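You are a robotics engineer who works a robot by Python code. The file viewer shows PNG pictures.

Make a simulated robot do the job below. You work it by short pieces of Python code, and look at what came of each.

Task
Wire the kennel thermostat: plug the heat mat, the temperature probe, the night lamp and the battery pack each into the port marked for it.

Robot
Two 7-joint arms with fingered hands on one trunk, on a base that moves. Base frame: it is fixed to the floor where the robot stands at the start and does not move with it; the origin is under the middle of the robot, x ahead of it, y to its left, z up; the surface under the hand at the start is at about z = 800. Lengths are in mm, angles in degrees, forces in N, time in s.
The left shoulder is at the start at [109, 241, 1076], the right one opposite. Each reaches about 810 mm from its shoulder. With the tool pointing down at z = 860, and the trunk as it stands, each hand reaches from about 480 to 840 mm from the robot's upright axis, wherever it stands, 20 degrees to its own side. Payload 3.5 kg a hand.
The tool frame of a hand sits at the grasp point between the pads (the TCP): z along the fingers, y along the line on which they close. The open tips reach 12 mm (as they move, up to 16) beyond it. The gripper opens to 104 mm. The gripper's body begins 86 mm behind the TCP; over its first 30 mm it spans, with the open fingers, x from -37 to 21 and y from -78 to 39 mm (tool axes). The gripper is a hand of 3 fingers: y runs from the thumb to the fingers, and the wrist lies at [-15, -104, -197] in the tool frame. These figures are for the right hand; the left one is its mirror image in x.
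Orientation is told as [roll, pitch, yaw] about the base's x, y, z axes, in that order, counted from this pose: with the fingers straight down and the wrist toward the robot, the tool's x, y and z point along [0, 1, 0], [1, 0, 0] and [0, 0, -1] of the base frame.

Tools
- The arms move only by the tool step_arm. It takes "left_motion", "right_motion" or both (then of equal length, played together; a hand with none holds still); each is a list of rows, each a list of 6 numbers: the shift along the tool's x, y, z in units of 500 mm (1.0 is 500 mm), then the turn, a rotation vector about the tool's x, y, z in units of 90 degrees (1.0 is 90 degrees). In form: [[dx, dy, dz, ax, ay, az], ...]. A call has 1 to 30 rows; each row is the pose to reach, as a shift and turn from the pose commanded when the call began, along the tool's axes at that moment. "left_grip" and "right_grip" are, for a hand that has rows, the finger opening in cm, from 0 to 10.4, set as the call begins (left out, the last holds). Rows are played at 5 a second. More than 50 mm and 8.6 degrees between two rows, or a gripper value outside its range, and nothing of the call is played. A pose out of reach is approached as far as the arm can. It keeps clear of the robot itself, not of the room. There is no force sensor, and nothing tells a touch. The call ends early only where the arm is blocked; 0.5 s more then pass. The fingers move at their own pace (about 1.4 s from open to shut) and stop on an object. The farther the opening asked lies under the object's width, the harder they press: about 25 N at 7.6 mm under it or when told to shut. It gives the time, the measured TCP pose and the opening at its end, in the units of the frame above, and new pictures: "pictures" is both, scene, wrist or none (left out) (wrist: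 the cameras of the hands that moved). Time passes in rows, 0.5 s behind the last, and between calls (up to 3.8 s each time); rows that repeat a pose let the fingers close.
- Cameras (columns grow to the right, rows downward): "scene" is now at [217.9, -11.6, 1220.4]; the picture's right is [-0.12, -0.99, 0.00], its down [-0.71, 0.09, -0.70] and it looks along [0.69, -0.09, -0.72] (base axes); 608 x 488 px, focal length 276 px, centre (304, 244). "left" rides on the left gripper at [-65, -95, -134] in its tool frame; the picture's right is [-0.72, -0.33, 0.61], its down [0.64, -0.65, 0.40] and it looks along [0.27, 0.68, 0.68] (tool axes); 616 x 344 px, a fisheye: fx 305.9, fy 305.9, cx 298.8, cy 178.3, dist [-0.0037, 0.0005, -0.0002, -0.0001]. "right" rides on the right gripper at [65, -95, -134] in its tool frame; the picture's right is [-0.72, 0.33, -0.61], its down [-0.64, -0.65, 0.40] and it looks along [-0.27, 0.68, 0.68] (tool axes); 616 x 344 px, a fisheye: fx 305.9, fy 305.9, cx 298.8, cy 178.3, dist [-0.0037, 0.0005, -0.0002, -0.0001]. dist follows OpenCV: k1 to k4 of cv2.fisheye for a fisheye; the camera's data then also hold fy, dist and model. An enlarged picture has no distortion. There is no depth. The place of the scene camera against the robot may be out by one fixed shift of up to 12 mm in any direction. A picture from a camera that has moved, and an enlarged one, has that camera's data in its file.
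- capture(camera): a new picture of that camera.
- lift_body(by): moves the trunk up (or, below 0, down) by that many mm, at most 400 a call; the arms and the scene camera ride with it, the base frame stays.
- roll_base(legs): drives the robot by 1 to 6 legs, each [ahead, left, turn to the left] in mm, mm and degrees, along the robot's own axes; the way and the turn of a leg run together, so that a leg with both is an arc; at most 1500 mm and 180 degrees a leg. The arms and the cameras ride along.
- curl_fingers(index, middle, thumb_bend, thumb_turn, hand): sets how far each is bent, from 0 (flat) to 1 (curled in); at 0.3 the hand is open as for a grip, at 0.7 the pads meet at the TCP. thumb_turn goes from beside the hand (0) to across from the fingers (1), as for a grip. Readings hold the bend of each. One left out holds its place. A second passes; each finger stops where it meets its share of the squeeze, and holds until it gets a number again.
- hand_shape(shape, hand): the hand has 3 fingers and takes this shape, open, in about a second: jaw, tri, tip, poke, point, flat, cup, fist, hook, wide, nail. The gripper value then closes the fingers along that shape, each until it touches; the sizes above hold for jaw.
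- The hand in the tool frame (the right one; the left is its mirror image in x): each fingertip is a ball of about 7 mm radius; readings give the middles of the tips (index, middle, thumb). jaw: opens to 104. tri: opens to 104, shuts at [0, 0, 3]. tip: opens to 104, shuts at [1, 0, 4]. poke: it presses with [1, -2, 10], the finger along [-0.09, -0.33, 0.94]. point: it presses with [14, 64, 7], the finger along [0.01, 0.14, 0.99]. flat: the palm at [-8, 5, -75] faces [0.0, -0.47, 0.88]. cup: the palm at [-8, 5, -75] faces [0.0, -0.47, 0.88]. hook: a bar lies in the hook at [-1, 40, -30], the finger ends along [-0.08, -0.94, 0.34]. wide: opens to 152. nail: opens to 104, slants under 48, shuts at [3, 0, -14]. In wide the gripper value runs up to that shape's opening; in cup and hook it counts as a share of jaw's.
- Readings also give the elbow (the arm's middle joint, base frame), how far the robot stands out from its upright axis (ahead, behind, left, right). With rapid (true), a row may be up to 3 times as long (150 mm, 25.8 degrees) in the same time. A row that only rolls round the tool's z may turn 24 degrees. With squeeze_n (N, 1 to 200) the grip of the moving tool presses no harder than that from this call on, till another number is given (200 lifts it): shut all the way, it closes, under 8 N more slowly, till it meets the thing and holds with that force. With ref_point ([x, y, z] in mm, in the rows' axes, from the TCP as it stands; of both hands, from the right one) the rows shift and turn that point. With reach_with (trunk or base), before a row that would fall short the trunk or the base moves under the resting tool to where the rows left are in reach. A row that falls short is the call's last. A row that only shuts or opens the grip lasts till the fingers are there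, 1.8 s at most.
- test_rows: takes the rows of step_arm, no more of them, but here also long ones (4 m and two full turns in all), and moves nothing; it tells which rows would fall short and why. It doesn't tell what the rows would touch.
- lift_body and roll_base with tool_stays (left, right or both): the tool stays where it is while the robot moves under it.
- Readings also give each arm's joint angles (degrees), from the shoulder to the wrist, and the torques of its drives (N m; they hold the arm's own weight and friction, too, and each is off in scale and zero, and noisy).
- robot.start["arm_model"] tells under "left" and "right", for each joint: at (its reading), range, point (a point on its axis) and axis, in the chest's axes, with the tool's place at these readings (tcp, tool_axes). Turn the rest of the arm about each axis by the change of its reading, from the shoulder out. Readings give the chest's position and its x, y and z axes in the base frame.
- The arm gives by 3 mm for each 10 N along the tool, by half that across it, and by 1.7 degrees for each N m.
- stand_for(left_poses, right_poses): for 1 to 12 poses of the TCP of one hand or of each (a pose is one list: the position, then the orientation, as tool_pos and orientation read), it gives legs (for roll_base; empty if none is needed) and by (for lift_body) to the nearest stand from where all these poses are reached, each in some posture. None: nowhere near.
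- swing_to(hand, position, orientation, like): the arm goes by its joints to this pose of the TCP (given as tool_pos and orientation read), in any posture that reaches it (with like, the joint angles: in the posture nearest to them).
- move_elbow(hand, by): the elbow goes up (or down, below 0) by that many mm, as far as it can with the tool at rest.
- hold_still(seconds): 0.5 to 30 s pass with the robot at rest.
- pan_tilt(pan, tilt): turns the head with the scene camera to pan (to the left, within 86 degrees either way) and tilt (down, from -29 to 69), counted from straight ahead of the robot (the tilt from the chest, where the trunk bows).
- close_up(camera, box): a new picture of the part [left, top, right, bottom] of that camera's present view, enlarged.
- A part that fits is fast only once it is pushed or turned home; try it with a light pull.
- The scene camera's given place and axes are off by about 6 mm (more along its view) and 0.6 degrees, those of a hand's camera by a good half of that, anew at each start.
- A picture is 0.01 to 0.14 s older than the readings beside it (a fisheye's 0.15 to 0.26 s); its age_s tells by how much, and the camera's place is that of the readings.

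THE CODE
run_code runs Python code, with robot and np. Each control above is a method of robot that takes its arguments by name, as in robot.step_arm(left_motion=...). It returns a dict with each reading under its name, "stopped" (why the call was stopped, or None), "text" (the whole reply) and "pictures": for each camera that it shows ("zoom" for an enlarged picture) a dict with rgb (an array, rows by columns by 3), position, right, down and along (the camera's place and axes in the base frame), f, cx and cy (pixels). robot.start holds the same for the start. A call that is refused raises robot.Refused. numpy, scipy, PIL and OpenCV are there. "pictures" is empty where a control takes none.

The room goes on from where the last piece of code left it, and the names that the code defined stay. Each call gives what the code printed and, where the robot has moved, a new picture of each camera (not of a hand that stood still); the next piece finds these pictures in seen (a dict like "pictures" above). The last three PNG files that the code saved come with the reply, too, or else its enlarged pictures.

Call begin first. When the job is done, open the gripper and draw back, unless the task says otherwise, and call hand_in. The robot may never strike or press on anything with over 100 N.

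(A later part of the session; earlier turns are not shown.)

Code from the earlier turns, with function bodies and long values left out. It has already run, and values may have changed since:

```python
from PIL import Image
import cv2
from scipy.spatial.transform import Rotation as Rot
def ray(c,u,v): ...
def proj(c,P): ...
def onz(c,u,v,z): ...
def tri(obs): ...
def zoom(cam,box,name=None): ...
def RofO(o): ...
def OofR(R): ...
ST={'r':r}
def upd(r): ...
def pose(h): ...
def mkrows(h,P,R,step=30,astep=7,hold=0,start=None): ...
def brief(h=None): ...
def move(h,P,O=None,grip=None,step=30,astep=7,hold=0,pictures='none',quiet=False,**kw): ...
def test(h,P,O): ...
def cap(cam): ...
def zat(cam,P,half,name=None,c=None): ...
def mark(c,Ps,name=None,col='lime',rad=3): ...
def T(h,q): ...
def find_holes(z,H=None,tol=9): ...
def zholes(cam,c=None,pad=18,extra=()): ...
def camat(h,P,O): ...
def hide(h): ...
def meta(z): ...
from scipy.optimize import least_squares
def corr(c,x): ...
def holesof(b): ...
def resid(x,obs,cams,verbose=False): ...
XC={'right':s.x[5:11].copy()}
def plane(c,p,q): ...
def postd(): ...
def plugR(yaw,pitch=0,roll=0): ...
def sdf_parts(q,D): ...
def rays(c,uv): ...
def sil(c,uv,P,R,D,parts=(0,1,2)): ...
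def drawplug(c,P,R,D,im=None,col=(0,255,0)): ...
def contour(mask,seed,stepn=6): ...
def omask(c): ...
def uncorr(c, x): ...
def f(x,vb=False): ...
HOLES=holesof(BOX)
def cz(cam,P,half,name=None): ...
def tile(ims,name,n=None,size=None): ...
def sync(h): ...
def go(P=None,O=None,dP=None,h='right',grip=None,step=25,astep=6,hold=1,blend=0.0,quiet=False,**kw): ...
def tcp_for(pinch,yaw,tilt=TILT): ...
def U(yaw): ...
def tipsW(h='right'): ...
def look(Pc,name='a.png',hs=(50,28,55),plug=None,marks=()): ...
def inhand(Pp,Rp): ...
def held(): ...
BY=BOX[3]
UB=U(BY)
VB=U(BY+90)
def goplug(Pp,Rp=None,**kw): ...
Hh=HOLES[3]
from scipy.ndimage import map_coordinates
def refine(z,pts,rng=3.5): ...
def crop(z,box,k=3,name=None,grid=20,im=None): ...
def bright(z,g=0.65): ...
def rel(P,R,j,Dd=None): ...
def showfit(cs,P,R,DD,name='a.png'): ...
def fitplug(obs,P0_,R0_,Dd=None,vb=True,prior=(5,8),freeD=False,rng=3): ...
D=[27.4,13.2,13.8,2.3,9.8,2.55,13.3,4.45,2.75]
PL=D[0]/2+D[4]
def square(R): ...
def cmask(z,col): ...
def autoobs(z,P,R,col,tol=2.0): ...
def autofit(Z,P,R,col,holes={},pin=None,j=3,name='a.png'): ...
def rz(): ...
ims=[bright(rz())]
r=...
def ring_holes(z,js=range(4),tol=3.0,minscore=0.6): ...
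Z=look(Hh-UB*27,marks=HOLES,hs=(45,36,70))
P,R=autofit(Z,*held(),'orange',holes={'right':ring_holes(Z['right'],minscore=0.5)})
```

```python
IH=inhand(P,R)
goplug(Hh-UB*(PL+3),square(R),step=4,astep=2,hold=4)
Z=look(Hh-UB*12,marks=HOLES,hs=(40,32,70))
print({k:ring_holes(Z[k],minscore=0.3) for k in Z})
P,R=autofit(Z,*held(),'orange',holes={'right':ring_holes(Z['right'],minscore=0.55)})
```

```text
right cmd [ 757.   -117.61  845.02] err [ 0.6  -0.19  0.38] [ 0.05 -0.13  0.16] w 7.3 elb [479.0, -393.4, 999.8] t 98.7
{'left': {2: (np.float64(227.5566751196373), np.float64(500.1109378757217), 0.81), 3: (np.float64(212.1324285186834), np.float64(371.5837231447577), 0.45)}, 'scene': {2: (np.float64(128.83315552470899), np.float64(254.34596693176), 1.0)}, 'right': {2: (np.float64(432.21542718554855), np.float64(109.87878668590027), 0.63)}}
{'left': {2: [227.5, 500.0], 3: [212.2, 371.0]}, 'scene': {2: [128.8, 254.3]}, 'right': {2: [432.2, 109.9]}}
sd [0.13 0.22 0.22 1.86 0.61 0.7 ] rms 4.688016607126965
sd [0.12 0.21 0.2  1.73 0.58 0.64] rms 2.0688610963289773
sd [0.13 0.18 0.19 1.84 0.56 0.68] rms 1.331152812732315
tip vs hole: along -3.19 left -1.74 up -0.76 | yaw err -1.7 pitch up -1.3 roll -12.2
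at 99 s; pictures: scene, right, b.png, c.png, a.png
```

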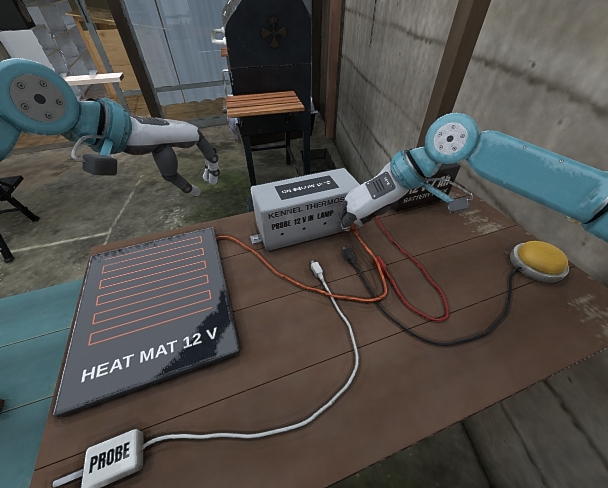

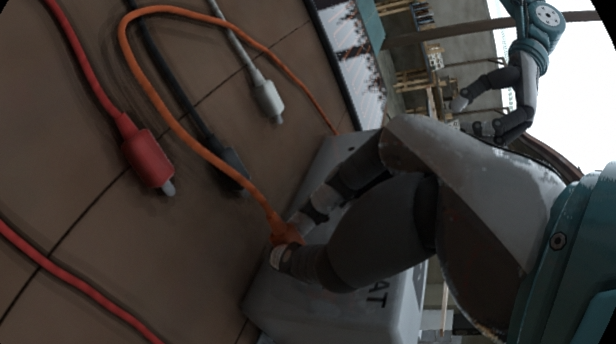

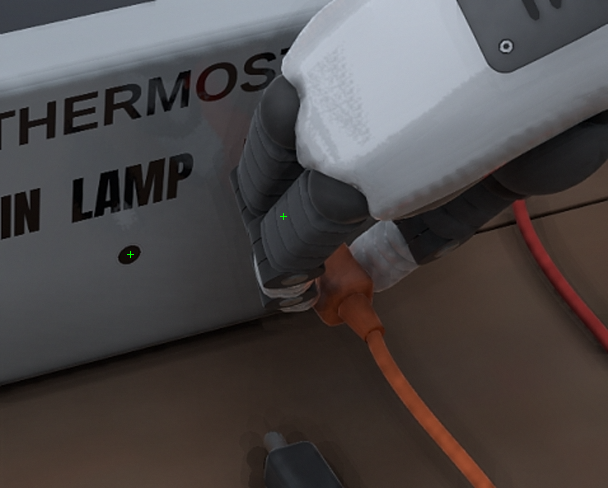

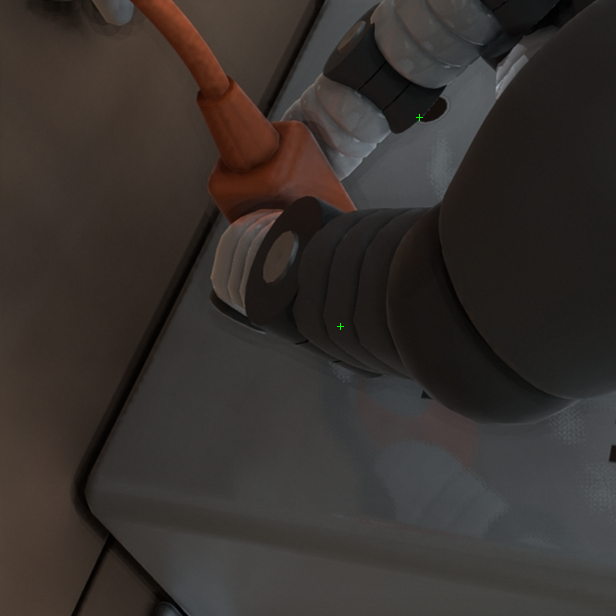

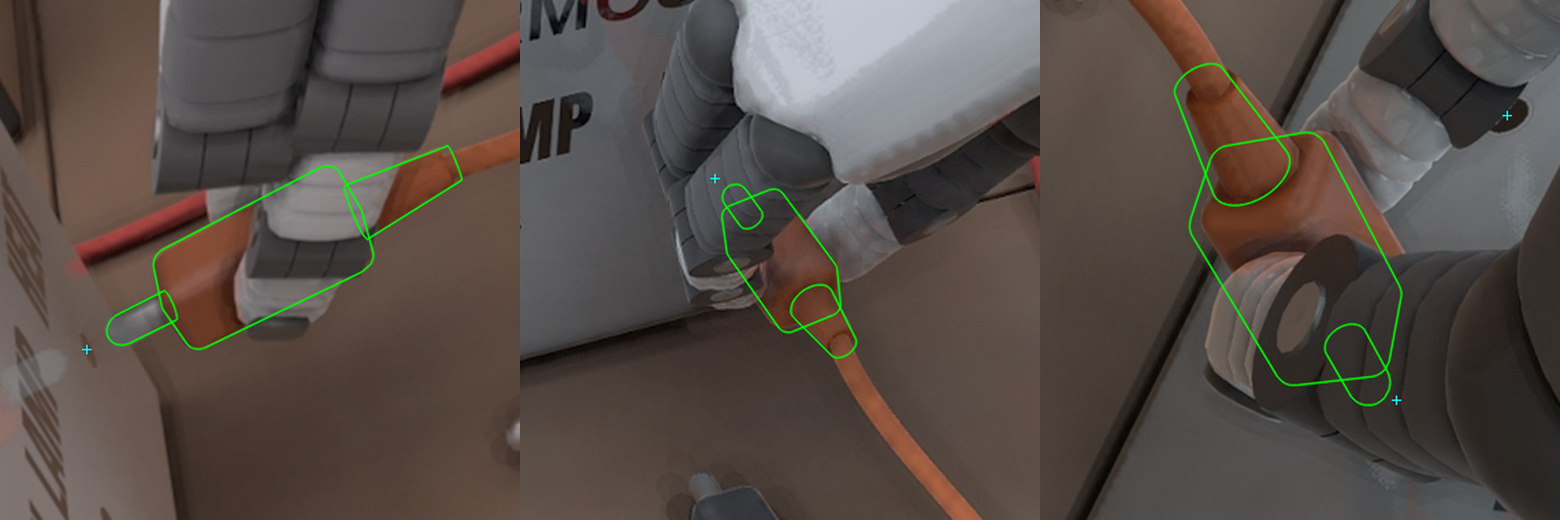

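```python
def register(z,hs):
    if not hs: return z
    def f(n):
        c=corr(z,n); res=[n[:3]/0.7,n[3:]/0.15]
        for j,uv in hs.items():
            sc=c['f']/((HOLES[j]-c['position'])@c['along']); res.append((proj(c,HOLES[j])-np.array(uv[:2])-0.5)/sc/0.12)
        return np.concatenate(res)
    return corr(z,least_squares(f,np.zeros(6)).x)
def allholes(Z,holes={}):
    hs={}
    for k in Z:
        hs[k]=ring_holes(Z[k],minscore=0.55 if k!='left' else 0.4,tol=3.5); hs[k].update(holes.get(k,{}))
    print({k:{i:np.round(h,1).tolist() for i,h in v.items()} for k,v in hs.items()})
    return hs
def autofit(Z,P,R,col,holes={},pin=None,j=3,name='a.png'):
    hs=allholes(Z,holes); ZZ={k:register(Z[k],hs[k]) for k in Z}; cs=[ZZ[k] for k in Z]
    for tol in (2.5,1.2,0.7):
        obs=[]
        for k,c in zip(Z,cs):
            b,o=autoobs(c,P,R,col,tol); obs.append(dict(z=ZZ[k],body=b,boot=o,holes=hs[k],pin=(pin or {}).get(k)))
        P,R,DD,cs=fitplug(obs,P,R,vb=False,rng=2)
    e=rel(P,R,j); showfit(cs,P,R,DD,name); return P,R
P,R=autofit(Z,*held(),'orange')
```

```text
{'left': {2: [227.6, 500.1, 0.8], 3: [212.1, 371.6, 0.4]}, 'scene': {2: [128.9, 254.3, 1.0]}, 'right': {2: [432.1, 109.9, 0.6]}}
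sd [0.11 0.14 0.14 1.26 0.33 0.32] rms 3.655478403185997
sd [0.11 0.13 0.13 1.34 0.32 0.3 ] rms 1.4239666954304735
sd [0.11 0.13 0.13 1.3  0.32 0.3 ] rms 0.9628536757433892
tip vs hole: along -3.23 left -0.07 up 0.65 | yaw err 0.2 pitch up -0.1 roll -8.1
at 99 s; pictures: a.png
```

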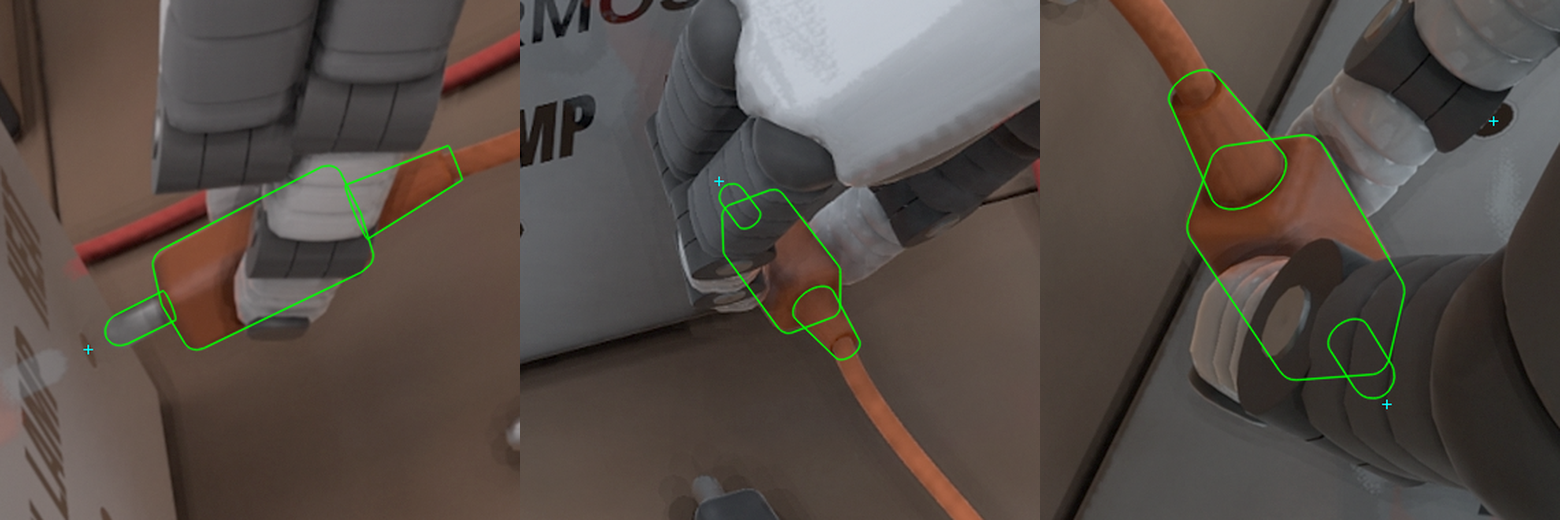

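```python
IH=inhand(P,R)
go(dP=[0,0,-0.5],hold=1)
go(dP=UB*8,step=1.5,hold=3)
print(ST['r']['right_fingertips'])
Z=look(Hh-UB*12,marks=HOLES,hs=(40,32,70))
P,R=autofit(Z,*held(),'orange'); print((P-held()[0])@UB)
```

```text
right cmd [ 757.   -117.61  844.52] err [ 0.4  -0.59 -0.22] [ 0.05 -0.13  0.16] w 7.3 elb [481.6, -391.1, 1002.4] t 99.2
right cmd [ 764.89 -116.29  844.52] err [-0.79 -0.91  1.28] [ 0.04 -0.03  0.26] w 7.3 elb [481.1, -388.9, 1000.7] t 101.1
[[1.3, 11.4, 4.2], [-8.1, -1.6, -58.6], [0.0, -11.9, 3.4]]
{'left': {2: [226.8, 495.2, 0.8]}, 'scene': {2: [128.5, 254.3, 1.0]}, 'right': {}}
sd [0.21 0.28 0.31 1.43 0.38 0.36] rms 4.161376325707575
sd [0.2  0.24 0.27 1.33 0.35 0.3 ] rms 1.4826959468932142
sd [0.2  0.24 0.26 1.49 0.36 0.29] rms 0.9734460140399098
tip vs hole: along 2.57 left -0.35 up -0.35 | yaw err 0.6 pitch up -0.0 roll -3.7
-2.1901373787495473
at 101 s; pictures: scene, right, b.png, c.png, a.png
```

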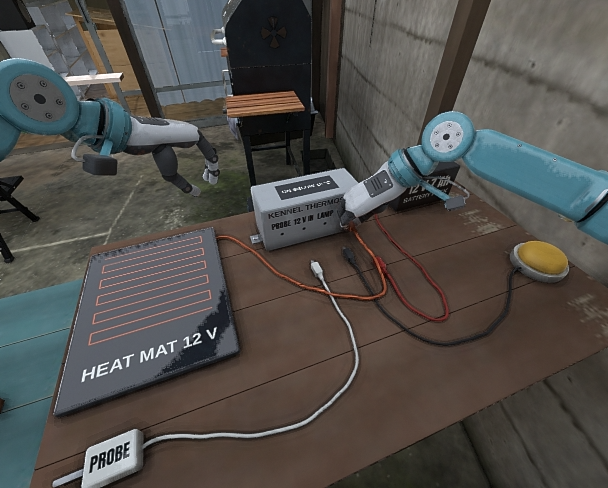

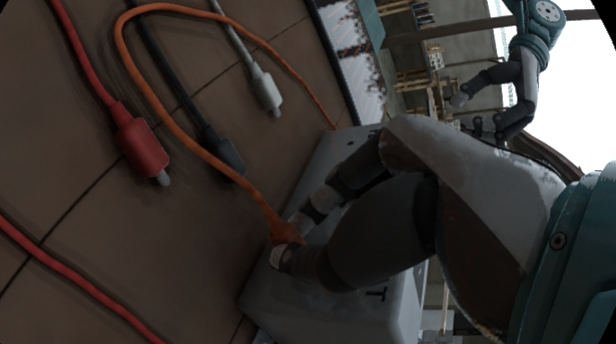

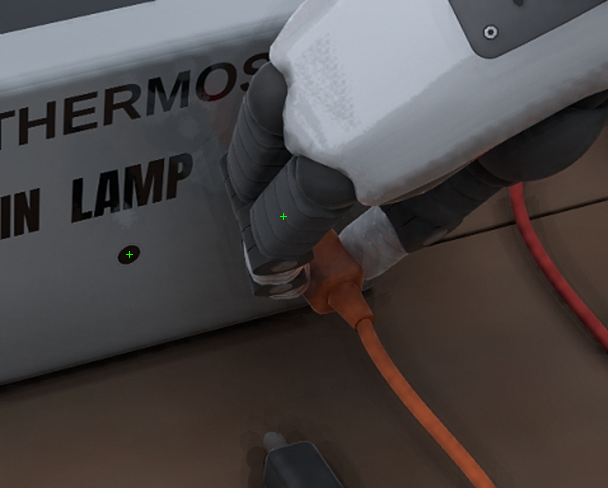

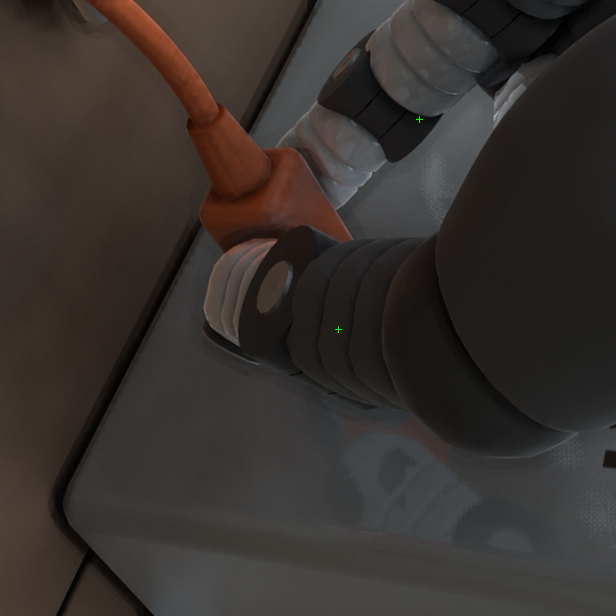

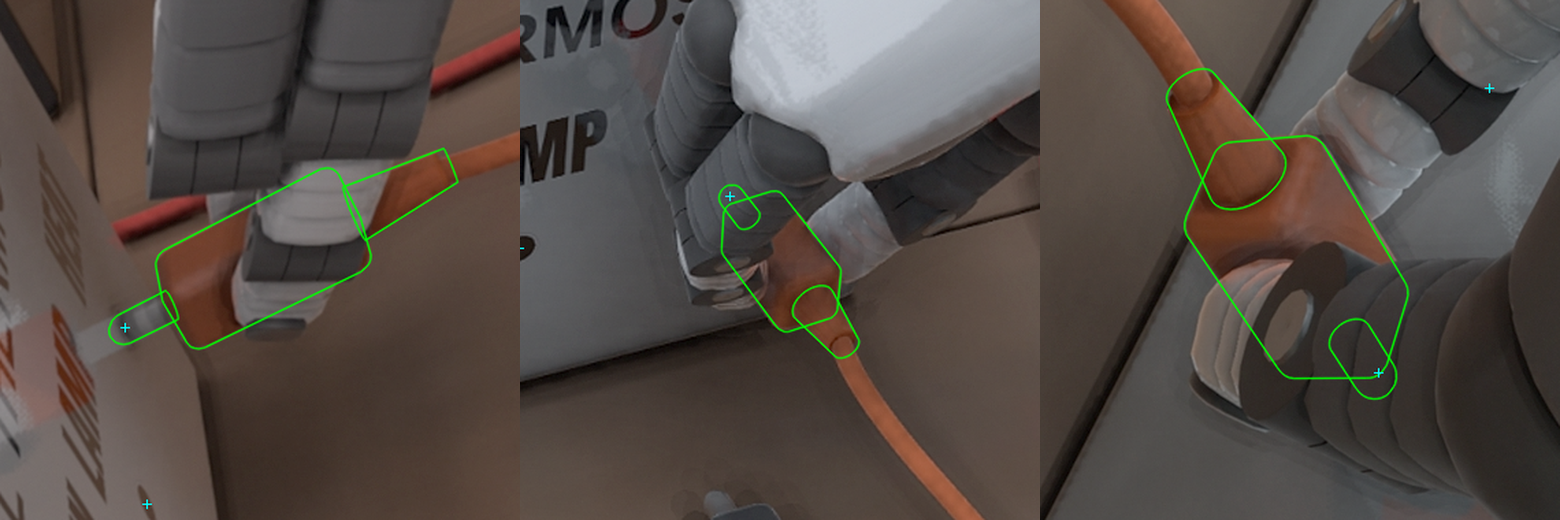

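```python
go(hold=3,grip=0,squeeze_n=17)
go(dP=UB*4,step=1,hold=3)
print(ST['r']['right_fingertips'],ST['r']['right_joint torques'])
Z=look(Hh-UB*12,marks=HOLES,hs=(40,32,70))
P,R=autofit(Z,held()[0]-2*UB,held()[1],'orange'); print((P-held()[0])@UB)
```

```text
right cmd [ 764.89 -116.29  844.52] err [-0.59 -0.71  1.38] [ 0.13 -0.01  0.26] w 7.6 elb [481.1, -388.9, 1000.7] t 102.2
right cmd [ 768.84 -115.63  844.52] err [-2.64  1.13  1.48] [0.1  0.18 0.36] w 7.4 elb [488.6, -384.6, 997.2] t 103.9
[[1.3, 11.4, 4.2], [-8.1, -1.6, -58.6], [1.8, -10.7, 2.9]] [10.64, 4.6, 8.62, -0.4, -0.77, 1.77, -0.36]
{'left': {2: [218.2, 503.1, 0.8]}, 'scene': {2: [128.2, 254.4, 1.0]}, 'right': {}}
sd [0.2  0.26 0.28 1.87 0.59 0.66] rms 5.05931908489419
sd [0.2  0.25 0.27 1.71 0.42 0.56] rms 2.0558454301554305
sd [0.19 0.24 0.26 1.59 0.31 0.34] rms 0.9631474793923591
tip vs hole: along 4.63 left -0.01 up -0.38 | yaw err -2.0 pitch up 0.7 roll 2.2
-4.115002538578665
at 104 s; pictures: scene, b.png, c.png, a.png
```

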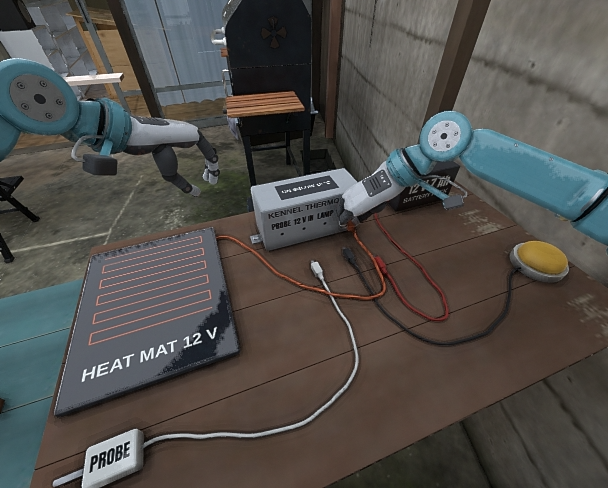

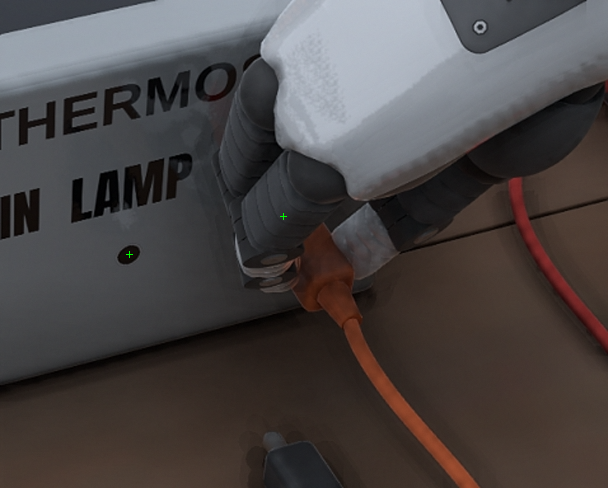

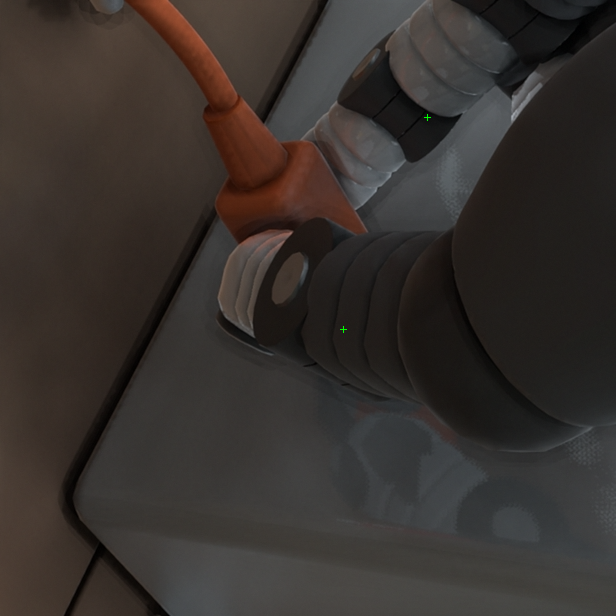

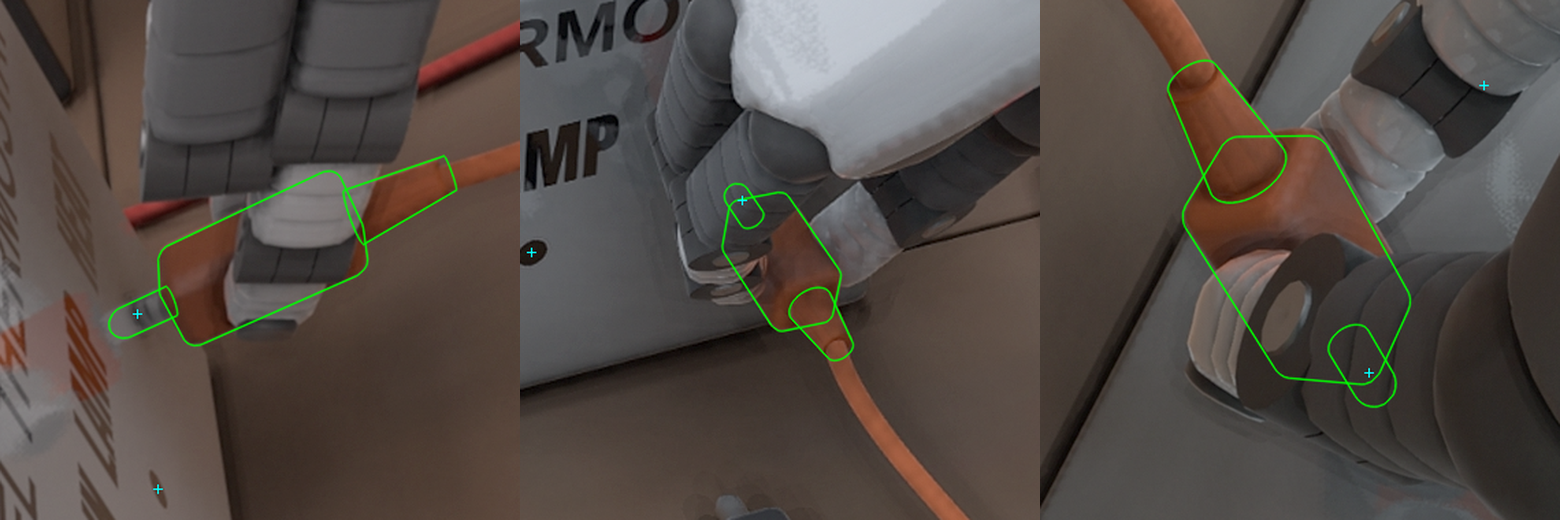

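```python
go(dP=UB*4,step=1,hold=3)
print(ST['r']['right_fingertips'],ST['r']['right_joint torques'])
Z=look(Hh-UB*12,marks=HOLES,hs=(40,32,70))
P,R=autofit(Z,P+3*UB,R,'orange'); print((P-held()[0])@UB)
```

```text
right cmd [ 772.78 -114.97  844.52] err [-4.78 -0.03  1.18] [-0.    0.17  0.36] w 7.4 elb [487.9, -381.9, 999.7] t 105.4
[[1.3, 11.4, 4.2], [-8.1, -1.6, -58.6], [3.0, -10.2, 3.0]] [10.88, 4.08, 8.89, -0.6, -0.85, 2.33, -0.48]
{'left': {2: [218.6, 498.8, 0.8]}, 'scene': {2: [127.4, 254.4, 1.0]}, 'right': {}}
sd [0.24 0.35 0.35 1.81 0.52 0.65] rms 4.378963914732708
sd [0.21 0.28 0.28 1.43 0.46 0.73] rms 2.046480782952189
sd [0.2  0.27 0.27 1.31 0.48 0.67] rms 1.232009714823563
tip vs hole: along 5.39 left 2.14 up 1.40 | yaw err -1.1 pitch up 3.8 roll 11.9
-7.319501812495744
at 105 s; pictures: scene, b.png, c.png, a.png
```

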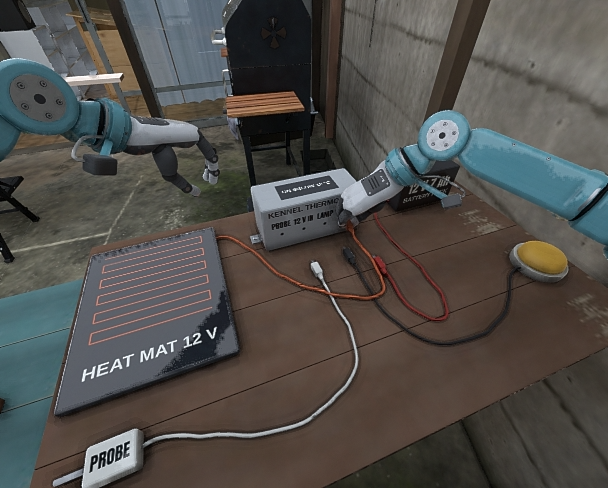

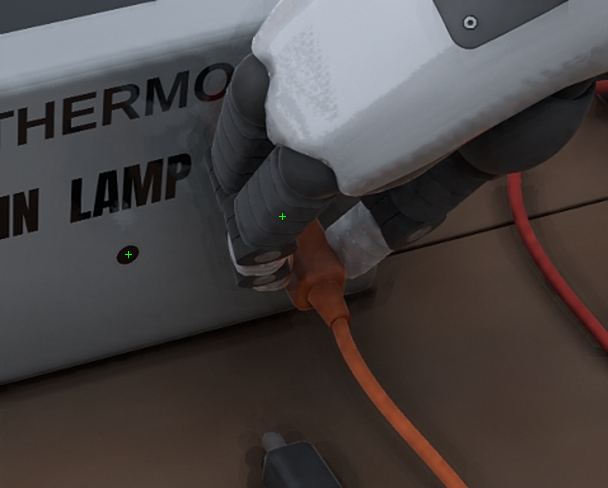

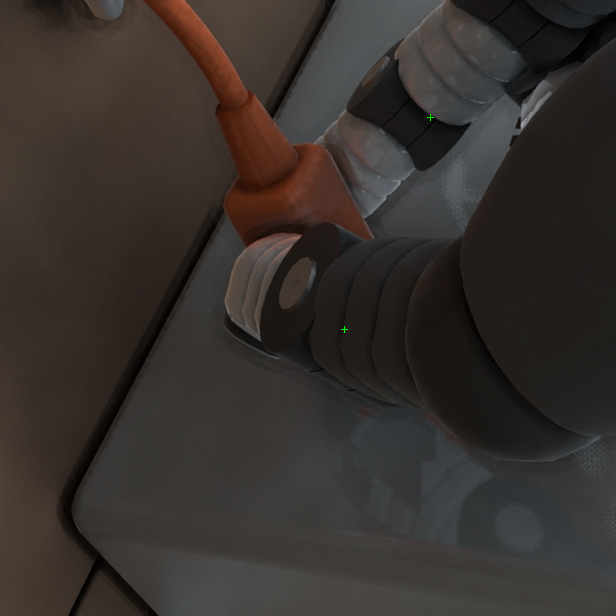

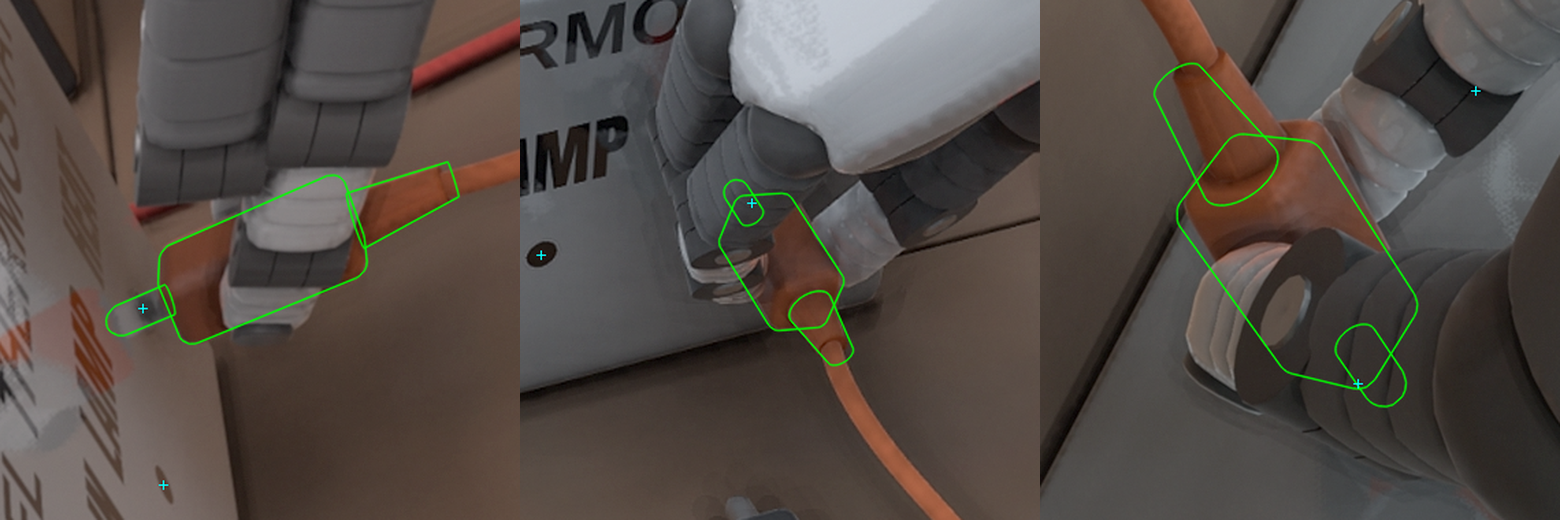

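```python
def fk(h,r=None):
    r=r or ST['r']; m=robot.start['arm_model'][h]; q=np.array(r[h+'_joint angles'])-m['at']
    Rr=np.eye(3); t=np.zeros(3); ax=[];pt=[]
    for i in range(7):
        a=Rr@np.array(m['axis'][i]); p=Rr@np.array(m['point'][i])+t; ax.append(a); pt.append(p)
        Ri=Rot.from_rotvec(a/np.linalg.norm(a)*q[i],degrees=True).as_matrix(); Rr=Ri@Rr; t=Ri@(t-p)+p
    tcp=Rr@np.array(m['tcp'])+t; C=np.array(r['chest axes']).T; c0=np.array(r['chest position'])
    return C@tcp+c0,np.array(ax)@C.T,np.array(pt)@C.T+c0
tcp,ax,pt=fk('right'); J=np.cross(ax,(tcp-pt)/1000); print(tcp,ST['r']['right_tool_pos']); print('Nm per 10 N push',J@UB*10,'left',J@VB*10,'up',J[:,2]*10)
def autofit(Z,P,R,col,holes={},pin=None,j=3,name='a.png',shift={}):
    hs=allholes(Z,holes); ZZ={k:register(Z[k],hs[k]) for k in Z}
    for k in Z:
        if not hs[k]:
            best=None
            b,o=autoobs(ZZ[k],P,R,col,5); uv=np.vstack([b,o])[::2]+.5
            for dx in np.arange(-4,4.1,1):
                for dy in np.arange(-4,4.1,1):
                    c=corr(ZZ[k],np.r_[dx,dy,0,0,0,0]); e=sil(c,uv,P,R,D,(0,2)); sc=np.exp(-(e/0.6)**2).sum()
                    if best is None or sc>best[0]: best=(sc,c,dx,dy)
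            ZZ[k]=best[1]; print(k,'shifted',best[2:])
    cs=[ZZ[k] for k in Z]
    for tol in (2.0,1.0,0.7):
        obs=[]
        for k,c in zip(Z,cs):
            b,o=autoobs(c,P,R,col,tol); obs.append(dict(z=c,body=b,boot=o,holes=hs[k],pin=(pin or {}).get(k)))
        P,R,DD,cs=fitplug(obs,P,R,vb=False,rng=2)
    e=rel(P,R,j); showfit(cs,P,R,DD,name); return P,R
R=plugR(BY-4); P,R=autofit(Z,Hh-R[:,0]*(PL-5.5),R,'orange')
crop(Z['left'],(150,220,450,460),3,'b.png',im=bright(Z['left']),grid=0)
```

```text
[ 767.71 -113.97  844.63] [768.0, -115.0, 845.7]
Nm per 10 N push [ 2.3  -0.21  1.89 -1.62 -1.06  1.85 -0.36] left [ 0.01 -5.33 -0.26  3.07  1.7   0.66  0.11] up [ 4.83  0.15  3.99  0.98  0.58  1.03 -0.06]
{'left': {2: [218.6, 498.8, 0.8]}, 'scene': {2: [127.4, 254.4, 1.0]}, 'right': {}}
right shifted (np.float64(-1.0), np.float64(1.0))
sd [0.2  0.24 0.27 1.43 0.27 0.3 ] rms 2.7015619569681144
sd [0.19 0.23 0.25 1.44 0.26 0.28] rms 0.9137018895435121
sd [0.19 0.23 0.25 1.42 0.26 0.29] rms 0.7727212096130875
tip vs hole: along 5.38 left -0.14 up -0.25 | yaw err -4.9 pitch up 0.8 roll 0.1
at 105 s; pictures: a.png, b.png
```

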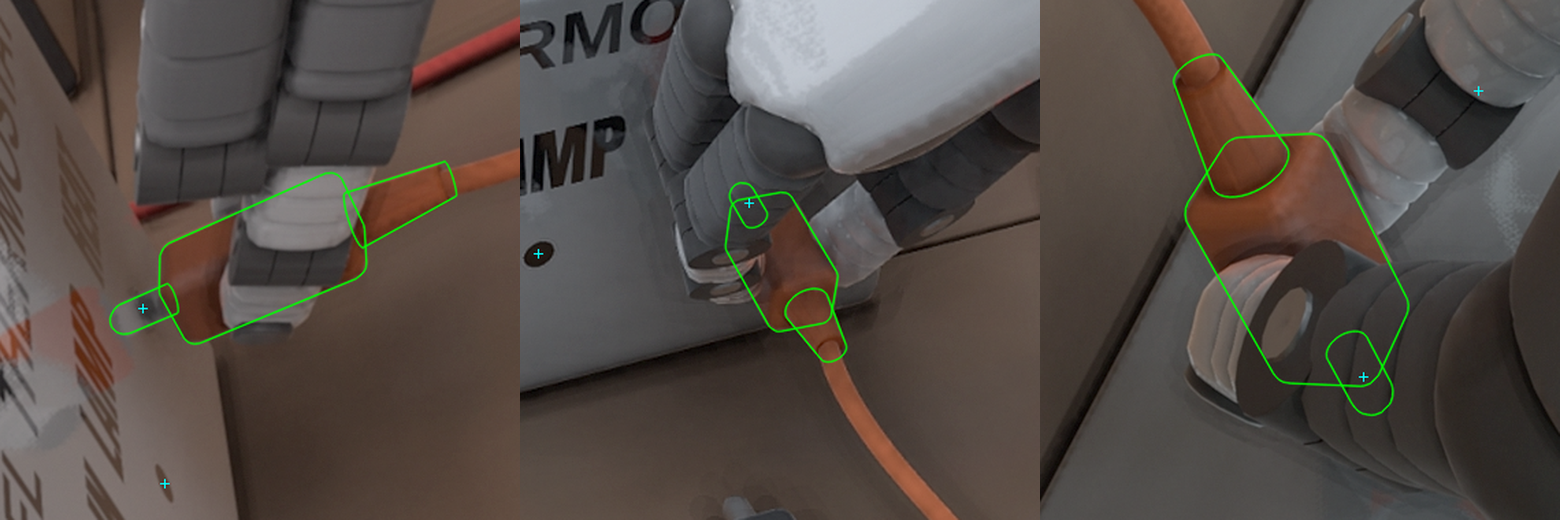

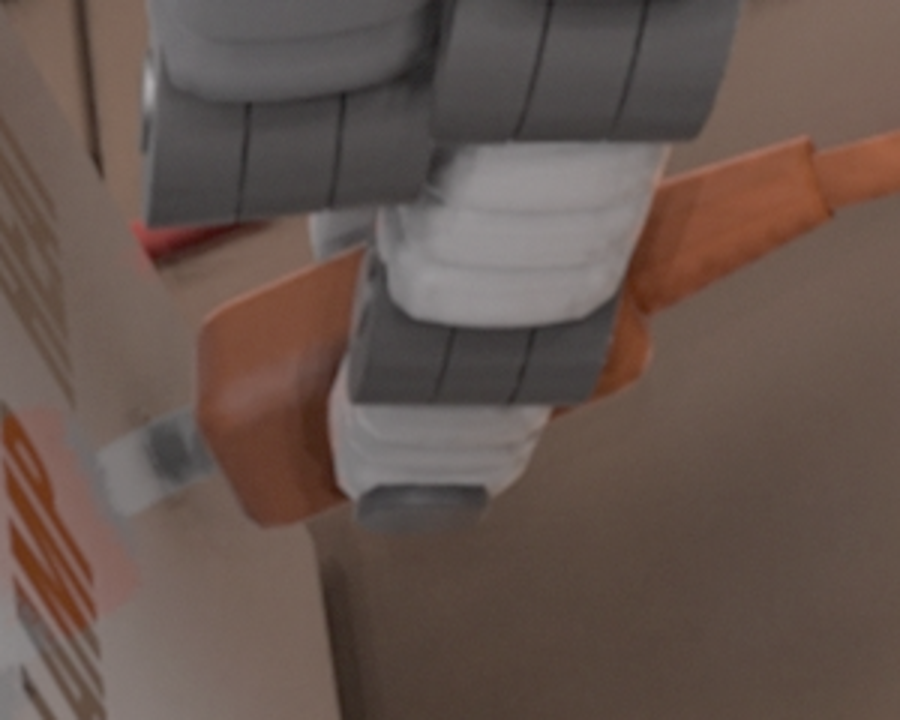

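```python
hs=allholes(Z); zl_=register(Z['left'],hs['left']); zs_=register(Z['scene'],hs['scene'])
def boxc(P,j=3): e=P-HOLES[j]; return np.array([e@UB,e@VB,e[2]])
for uv in [(198.7,295),(197.5,255),(205,222)]:
    o,d=ray(zl_,*uv)
    print(uv,[boxc(o+d*((l-(o-Hh)@VB)/(d@VB))) for l in (20,30,40,50)])
crop(Z['scene'],(170,20,400,330),3,'a.png',im=bright(Z['scene']))
Image.fromarray(bright(Z['left'])).save('b.png')
```

```text
{'left': {2: [218.6, 498.8, 0.8]}, 'scene': {2: [127.4, 254.4, 1.0]}, 'right': {}}
(198.7, 295) [array([-10.16,  20.  ,  30.41]), array([-12.04,  30.  ,  36.48]), array([-13.92,  40.  ,  42.56]), array([-15.8 ,  50.  ,  48.64])]
(197.5, 255) [array([-13.43,  20.  ,  38.82]), array([-15.21,  30.  ,  44.64]), array([-16.99,  40.  ,  50.45]), array([-18.77,  50.  ,  56.27])]
(205, 222) [array([-17.29,  20.  ,  44.6 ]), array([-18.95,  30.  ,  50.24]), array([-20.61,  40.  ,  55.87]), array([-22.27,  50.  ,  61.5 ])]
at 105 s; pictures: a.png, b.png
```

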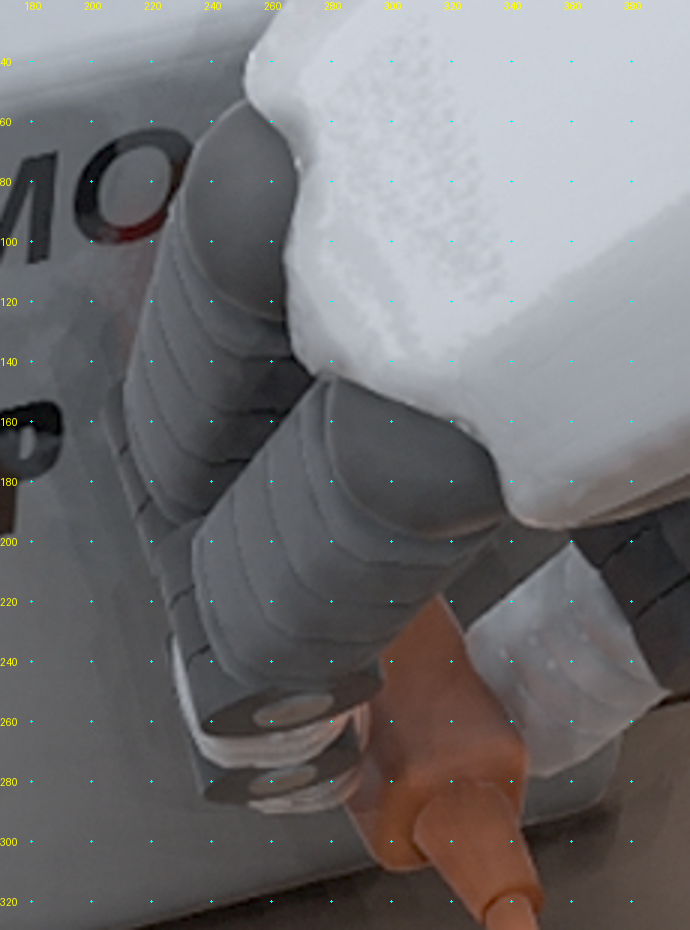

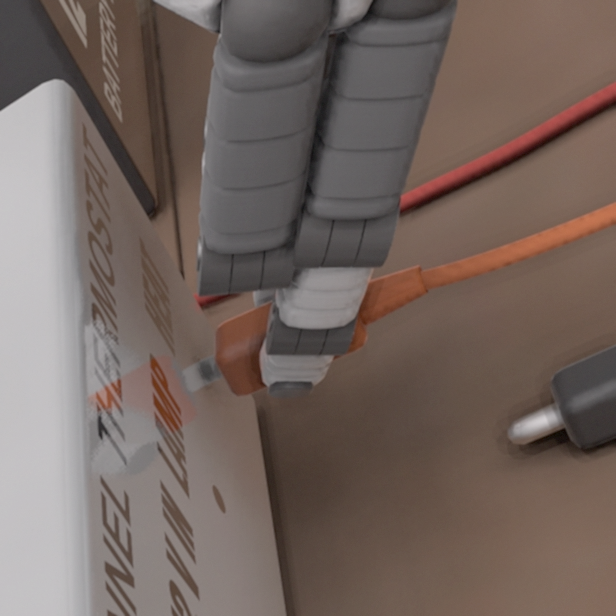

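```python
def status(j,col,P,R,adv=0):
    global Z
    r=ST['r']; print(r['right_fingertips'],r['right_joint torques'])
    Z=look(HOLES[j]-UB*12,marks=HOLES,hs=(40,32,70))
    P,R=autofit(Z,P+adv*UB,R,col,j=j); print('lag',(P-held()[0])@UB); return P,R
go(dP=-VB*1.8,step=1,hold=2,grip=0,squeeze_n=20)
go(dP=UB*3,step=1,hold=3)
P,R=status(3,'orange',P,plugR(BY-2),2)
```

```text
right cmd [ 773.08 -116.74  844.52] err [-2.98  1.14  1.88] [ 0.04 -0.03  0.26] w 7.3 elb [490.6, -383.2, 998.3] t 106.3
right cmd [ 776.04 -116.25  844.52] err [-4.24  0.95  1.58] [-0.    0.17  0.26] w 7.3 elb [488.0, -378.2, 996.9] t 107.6
[[2.5, 11.6, 4.0], [-8.1, -1.6, -58.6], [0.1, -11.0, 2.5]] [11.52, 4.4, 9.19, -0.54, -0.8, 2.18, -0.46]
{'left': {2: [218.1, 503.9, 0.8]}, 'scene': {2: [127.8, 254.4, 1.0]}, 'right': {}}
right shifted (np.float64(-1.0), np.float64(-2.0))
sd [0.24 0.29 0.29 1.32 0.38 0.39] rms 3.2752636804524533
sd [0.22 0.25 0.28 1.09 0.32 0.33] rms 1.7998939451566844
sd [0.21 0.29 0.31 1.09 0.31 0.32] rms 1.2260457423526057
tip vs hole: along 10.02 left -2.64 up -2.30 | yaw err -2.3 pitch up -2.6 roll -18.2
lag -5.69795155668503
at 108 s; pictures: scene, right, b.png, c.png, a.png
```

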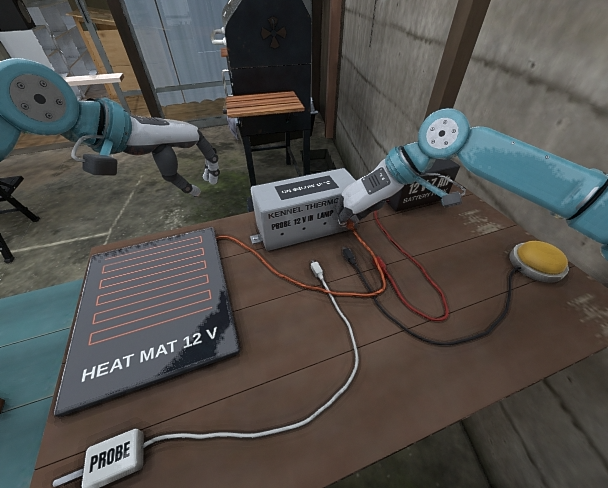

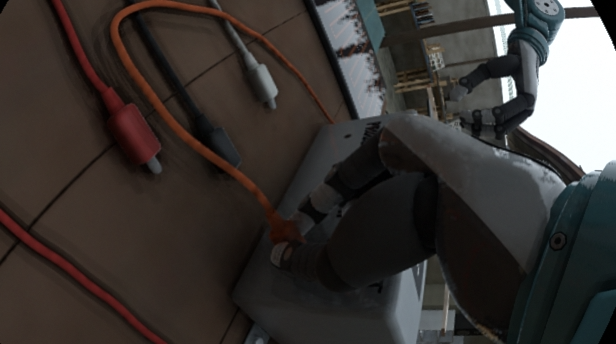

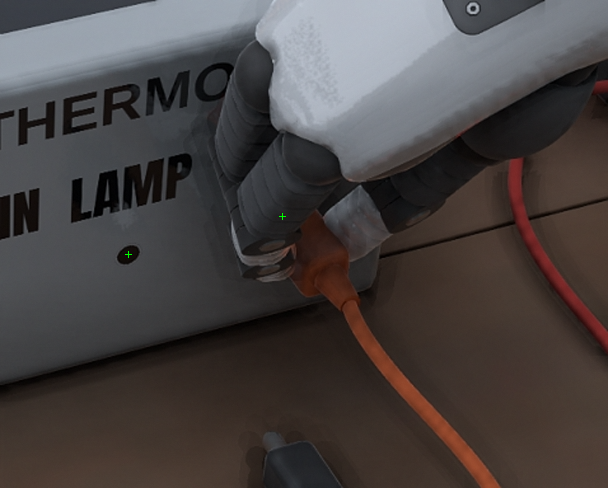

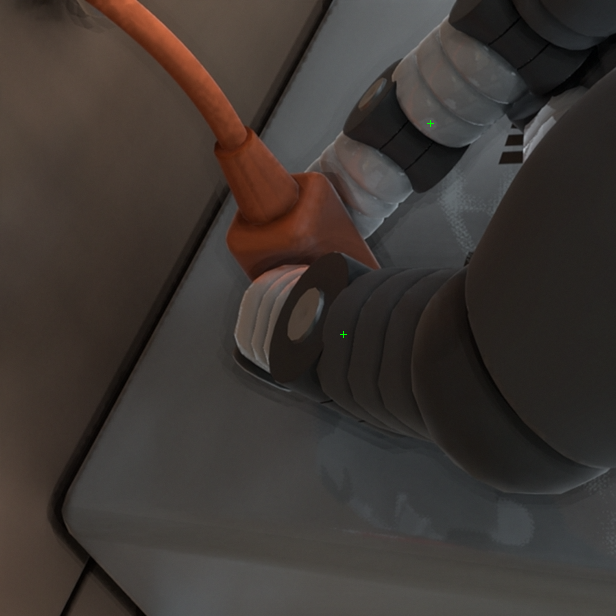

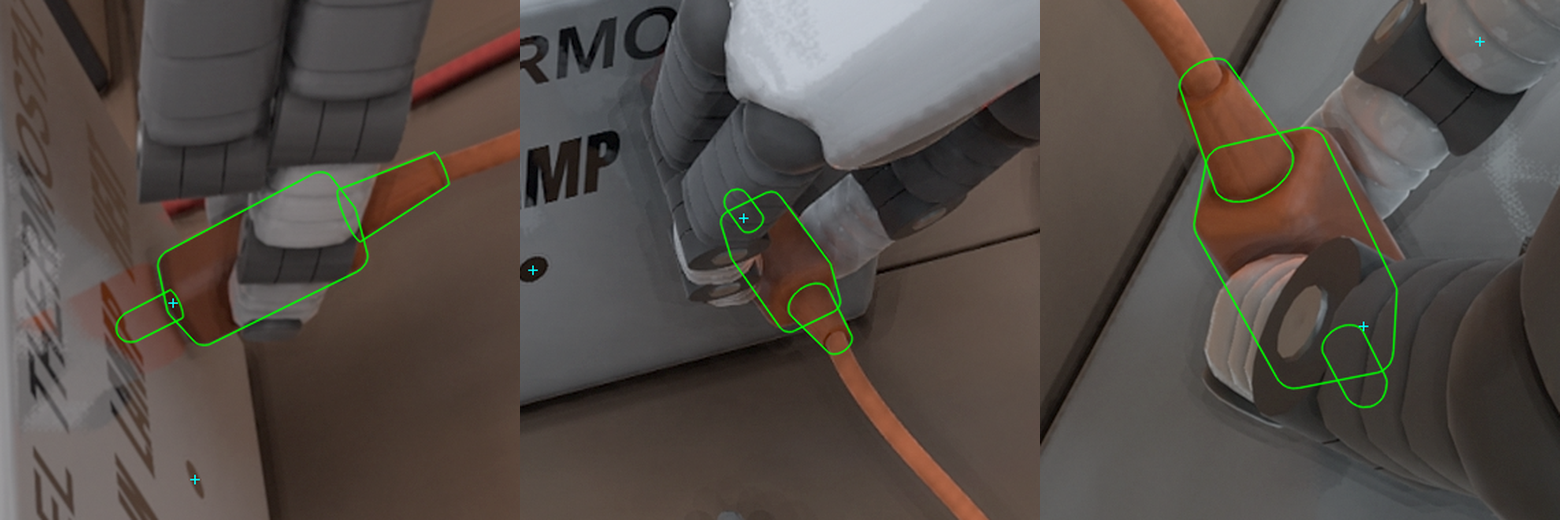

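```python
def lz(j,half=32):
    c=corr(cap('left'),XC['left']); u,v=proj(c,HOLES[j]-UB*10); return u,v
def lbox(j,half=32):
    u,v=lz(j); return [u-half,max(0,v-half),u+half,max(0,v-half)+2*half]
LB=lbox(3)
ims=[bright(zoom('left',LB))]
r=go(dP=UB*2.5,step=1,hold=4); print(r['right_joint torques'],r['right_fingertips'])
ims.append(bright(zoom('left',LB)))
r=go(dP=-UB*7.5,step=1.5,hold=4); print(r['right_joint torques'],r['right_fingertips'])
ims.append(bright(zoom('left',LB)))
tile(ims,'a.png',size=520)
```

```text
right cmd [ 778.51 -115.83  844.52] err [-7.11  0.13  0.48] [-0.04  0.36  0.46] w 7.0 elb [487.5, -378.7, 998.8] t 109.1
[11.94, 5.14, 9.46, -1.78, -1.61, 2.75, -0.61] [[2.5, 11.6, 4.0], [-8.1, -1.6, -58.6], [1.7, -10.1, 2.3]]
right cmd [ 771.11 -117.07  844.52] err [-0.11 -0.13  0.18] [ 0.05 -0.13  0.16] w 7.0 elb [487.9, -382.2, 999.7] t 111.0
[9.37, 4.8, 7.89, 0.47, -0.04, 0.35, -0.17] [[1.2, 12.7, 4.5], [-8.1, -1.6, -58.6], [-0.5, -11.9, 3.0]]
at 111 s; pictures: scene, a.png
```

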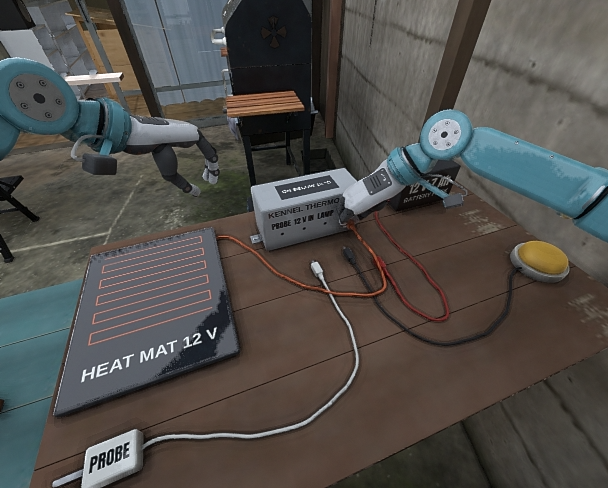

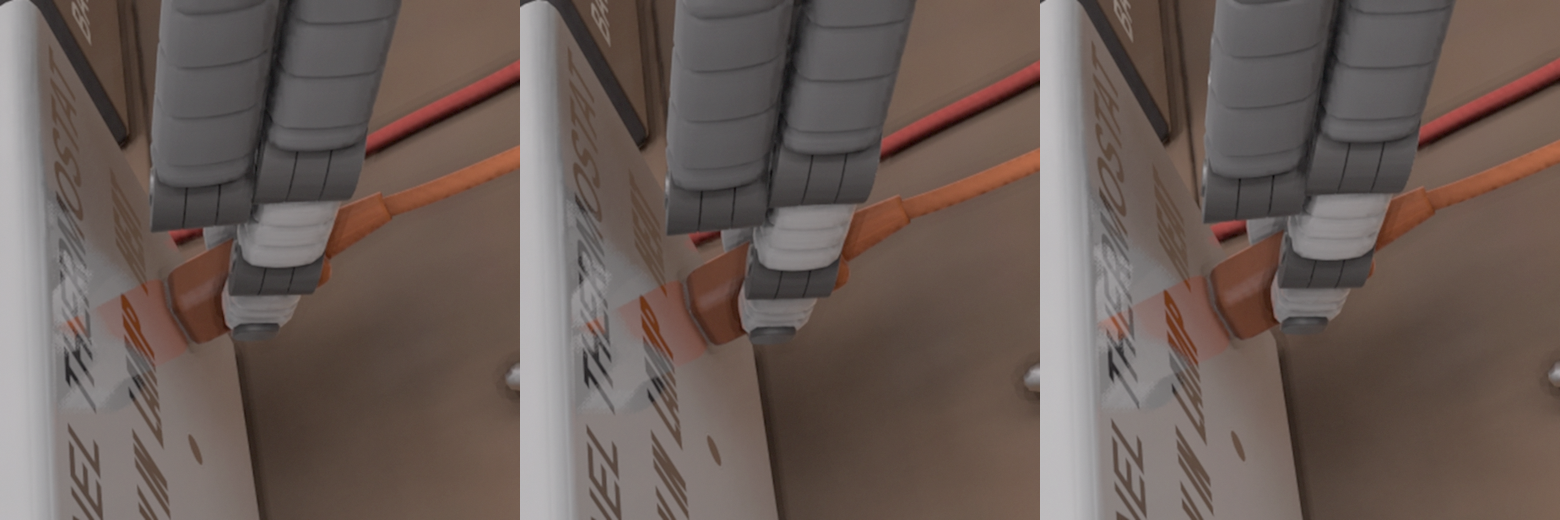

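```python
ims=[bright(zoom('left',LB))]
r=go(dP=-UB*2.2,step=1,hold=3); print(r['right_joint torques'],r['right_fingertips'])
ims.append(bright(zoom('left',LB)))
r=go(dP=UB*4.5,step=1.5,hold=2); print(r['right_joint torques'])
r=go(dP=-UB*2,step=1.5,hold=1)
r=go(grip=28,hold=5)
r=go(dP=-UB*6+[0,0,20],step=7)
r=go(dP=-UB*25+[0,0,50],step=15,hold=2)
ims.append(bright(zoom('left',LB)))
tile(ims,'a.png',size=520)
```

```text
right cmd [ 768.94 -117.44  844.52] err [ 1.76 -0.16  0.38] [ 0.07 -0.23  0.16] w 6.9 elb [489.3, -386.6, 1000.3] t 112.4
[8.44, 4.22, 7.08, 1.56, 0.38, -0.09, 0.0] [[1.8, 12.1, 4.0], [-8.1, -1.6, -58.6], [-0.5, -11.9, 3.0]]
right cmd [ 773.38 -116.69  844.52] err [-1.08  1.19  1.18] [ 0.04 -0.03  0.16] w 7.0 elb [486.8, -384.4, 1001.0] t 113.5
[10.18, 4.11, 7.95, 0.33, -0.17, 1.01, -0.25]
right cmd [ 771.4  -117.02  844.52] err [0.6  1.42 1.28] [ 0.05 -0.13  0.26] w 7.0 elb [488.0, -381.9, 1000.2] t 114.2
right cmd [ 771.4  -117.02  844.52] err [-0.6  -0.88  0.58] [ 0.05 -0.13  0.16] w 26.8 elb [488.9, -384.9, 1000.5] t 116.4
right cmd [ 765.49 -118.01  864.52] err [0.41 0.01 1.58] [-0.04 -0.15  0.16] w 26.8 elb [485.8, -384.6, 1008.5] t 117.4
right cmd [ 740.83 -122.14  914.52] err [-1.33  0.64  1.88] [-0.01 -0.34  0.06] w 26.8 elb [476.7, -399.5, 1028.3] t 118.6
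at 119 s; pictures: scene, right, a.png
```

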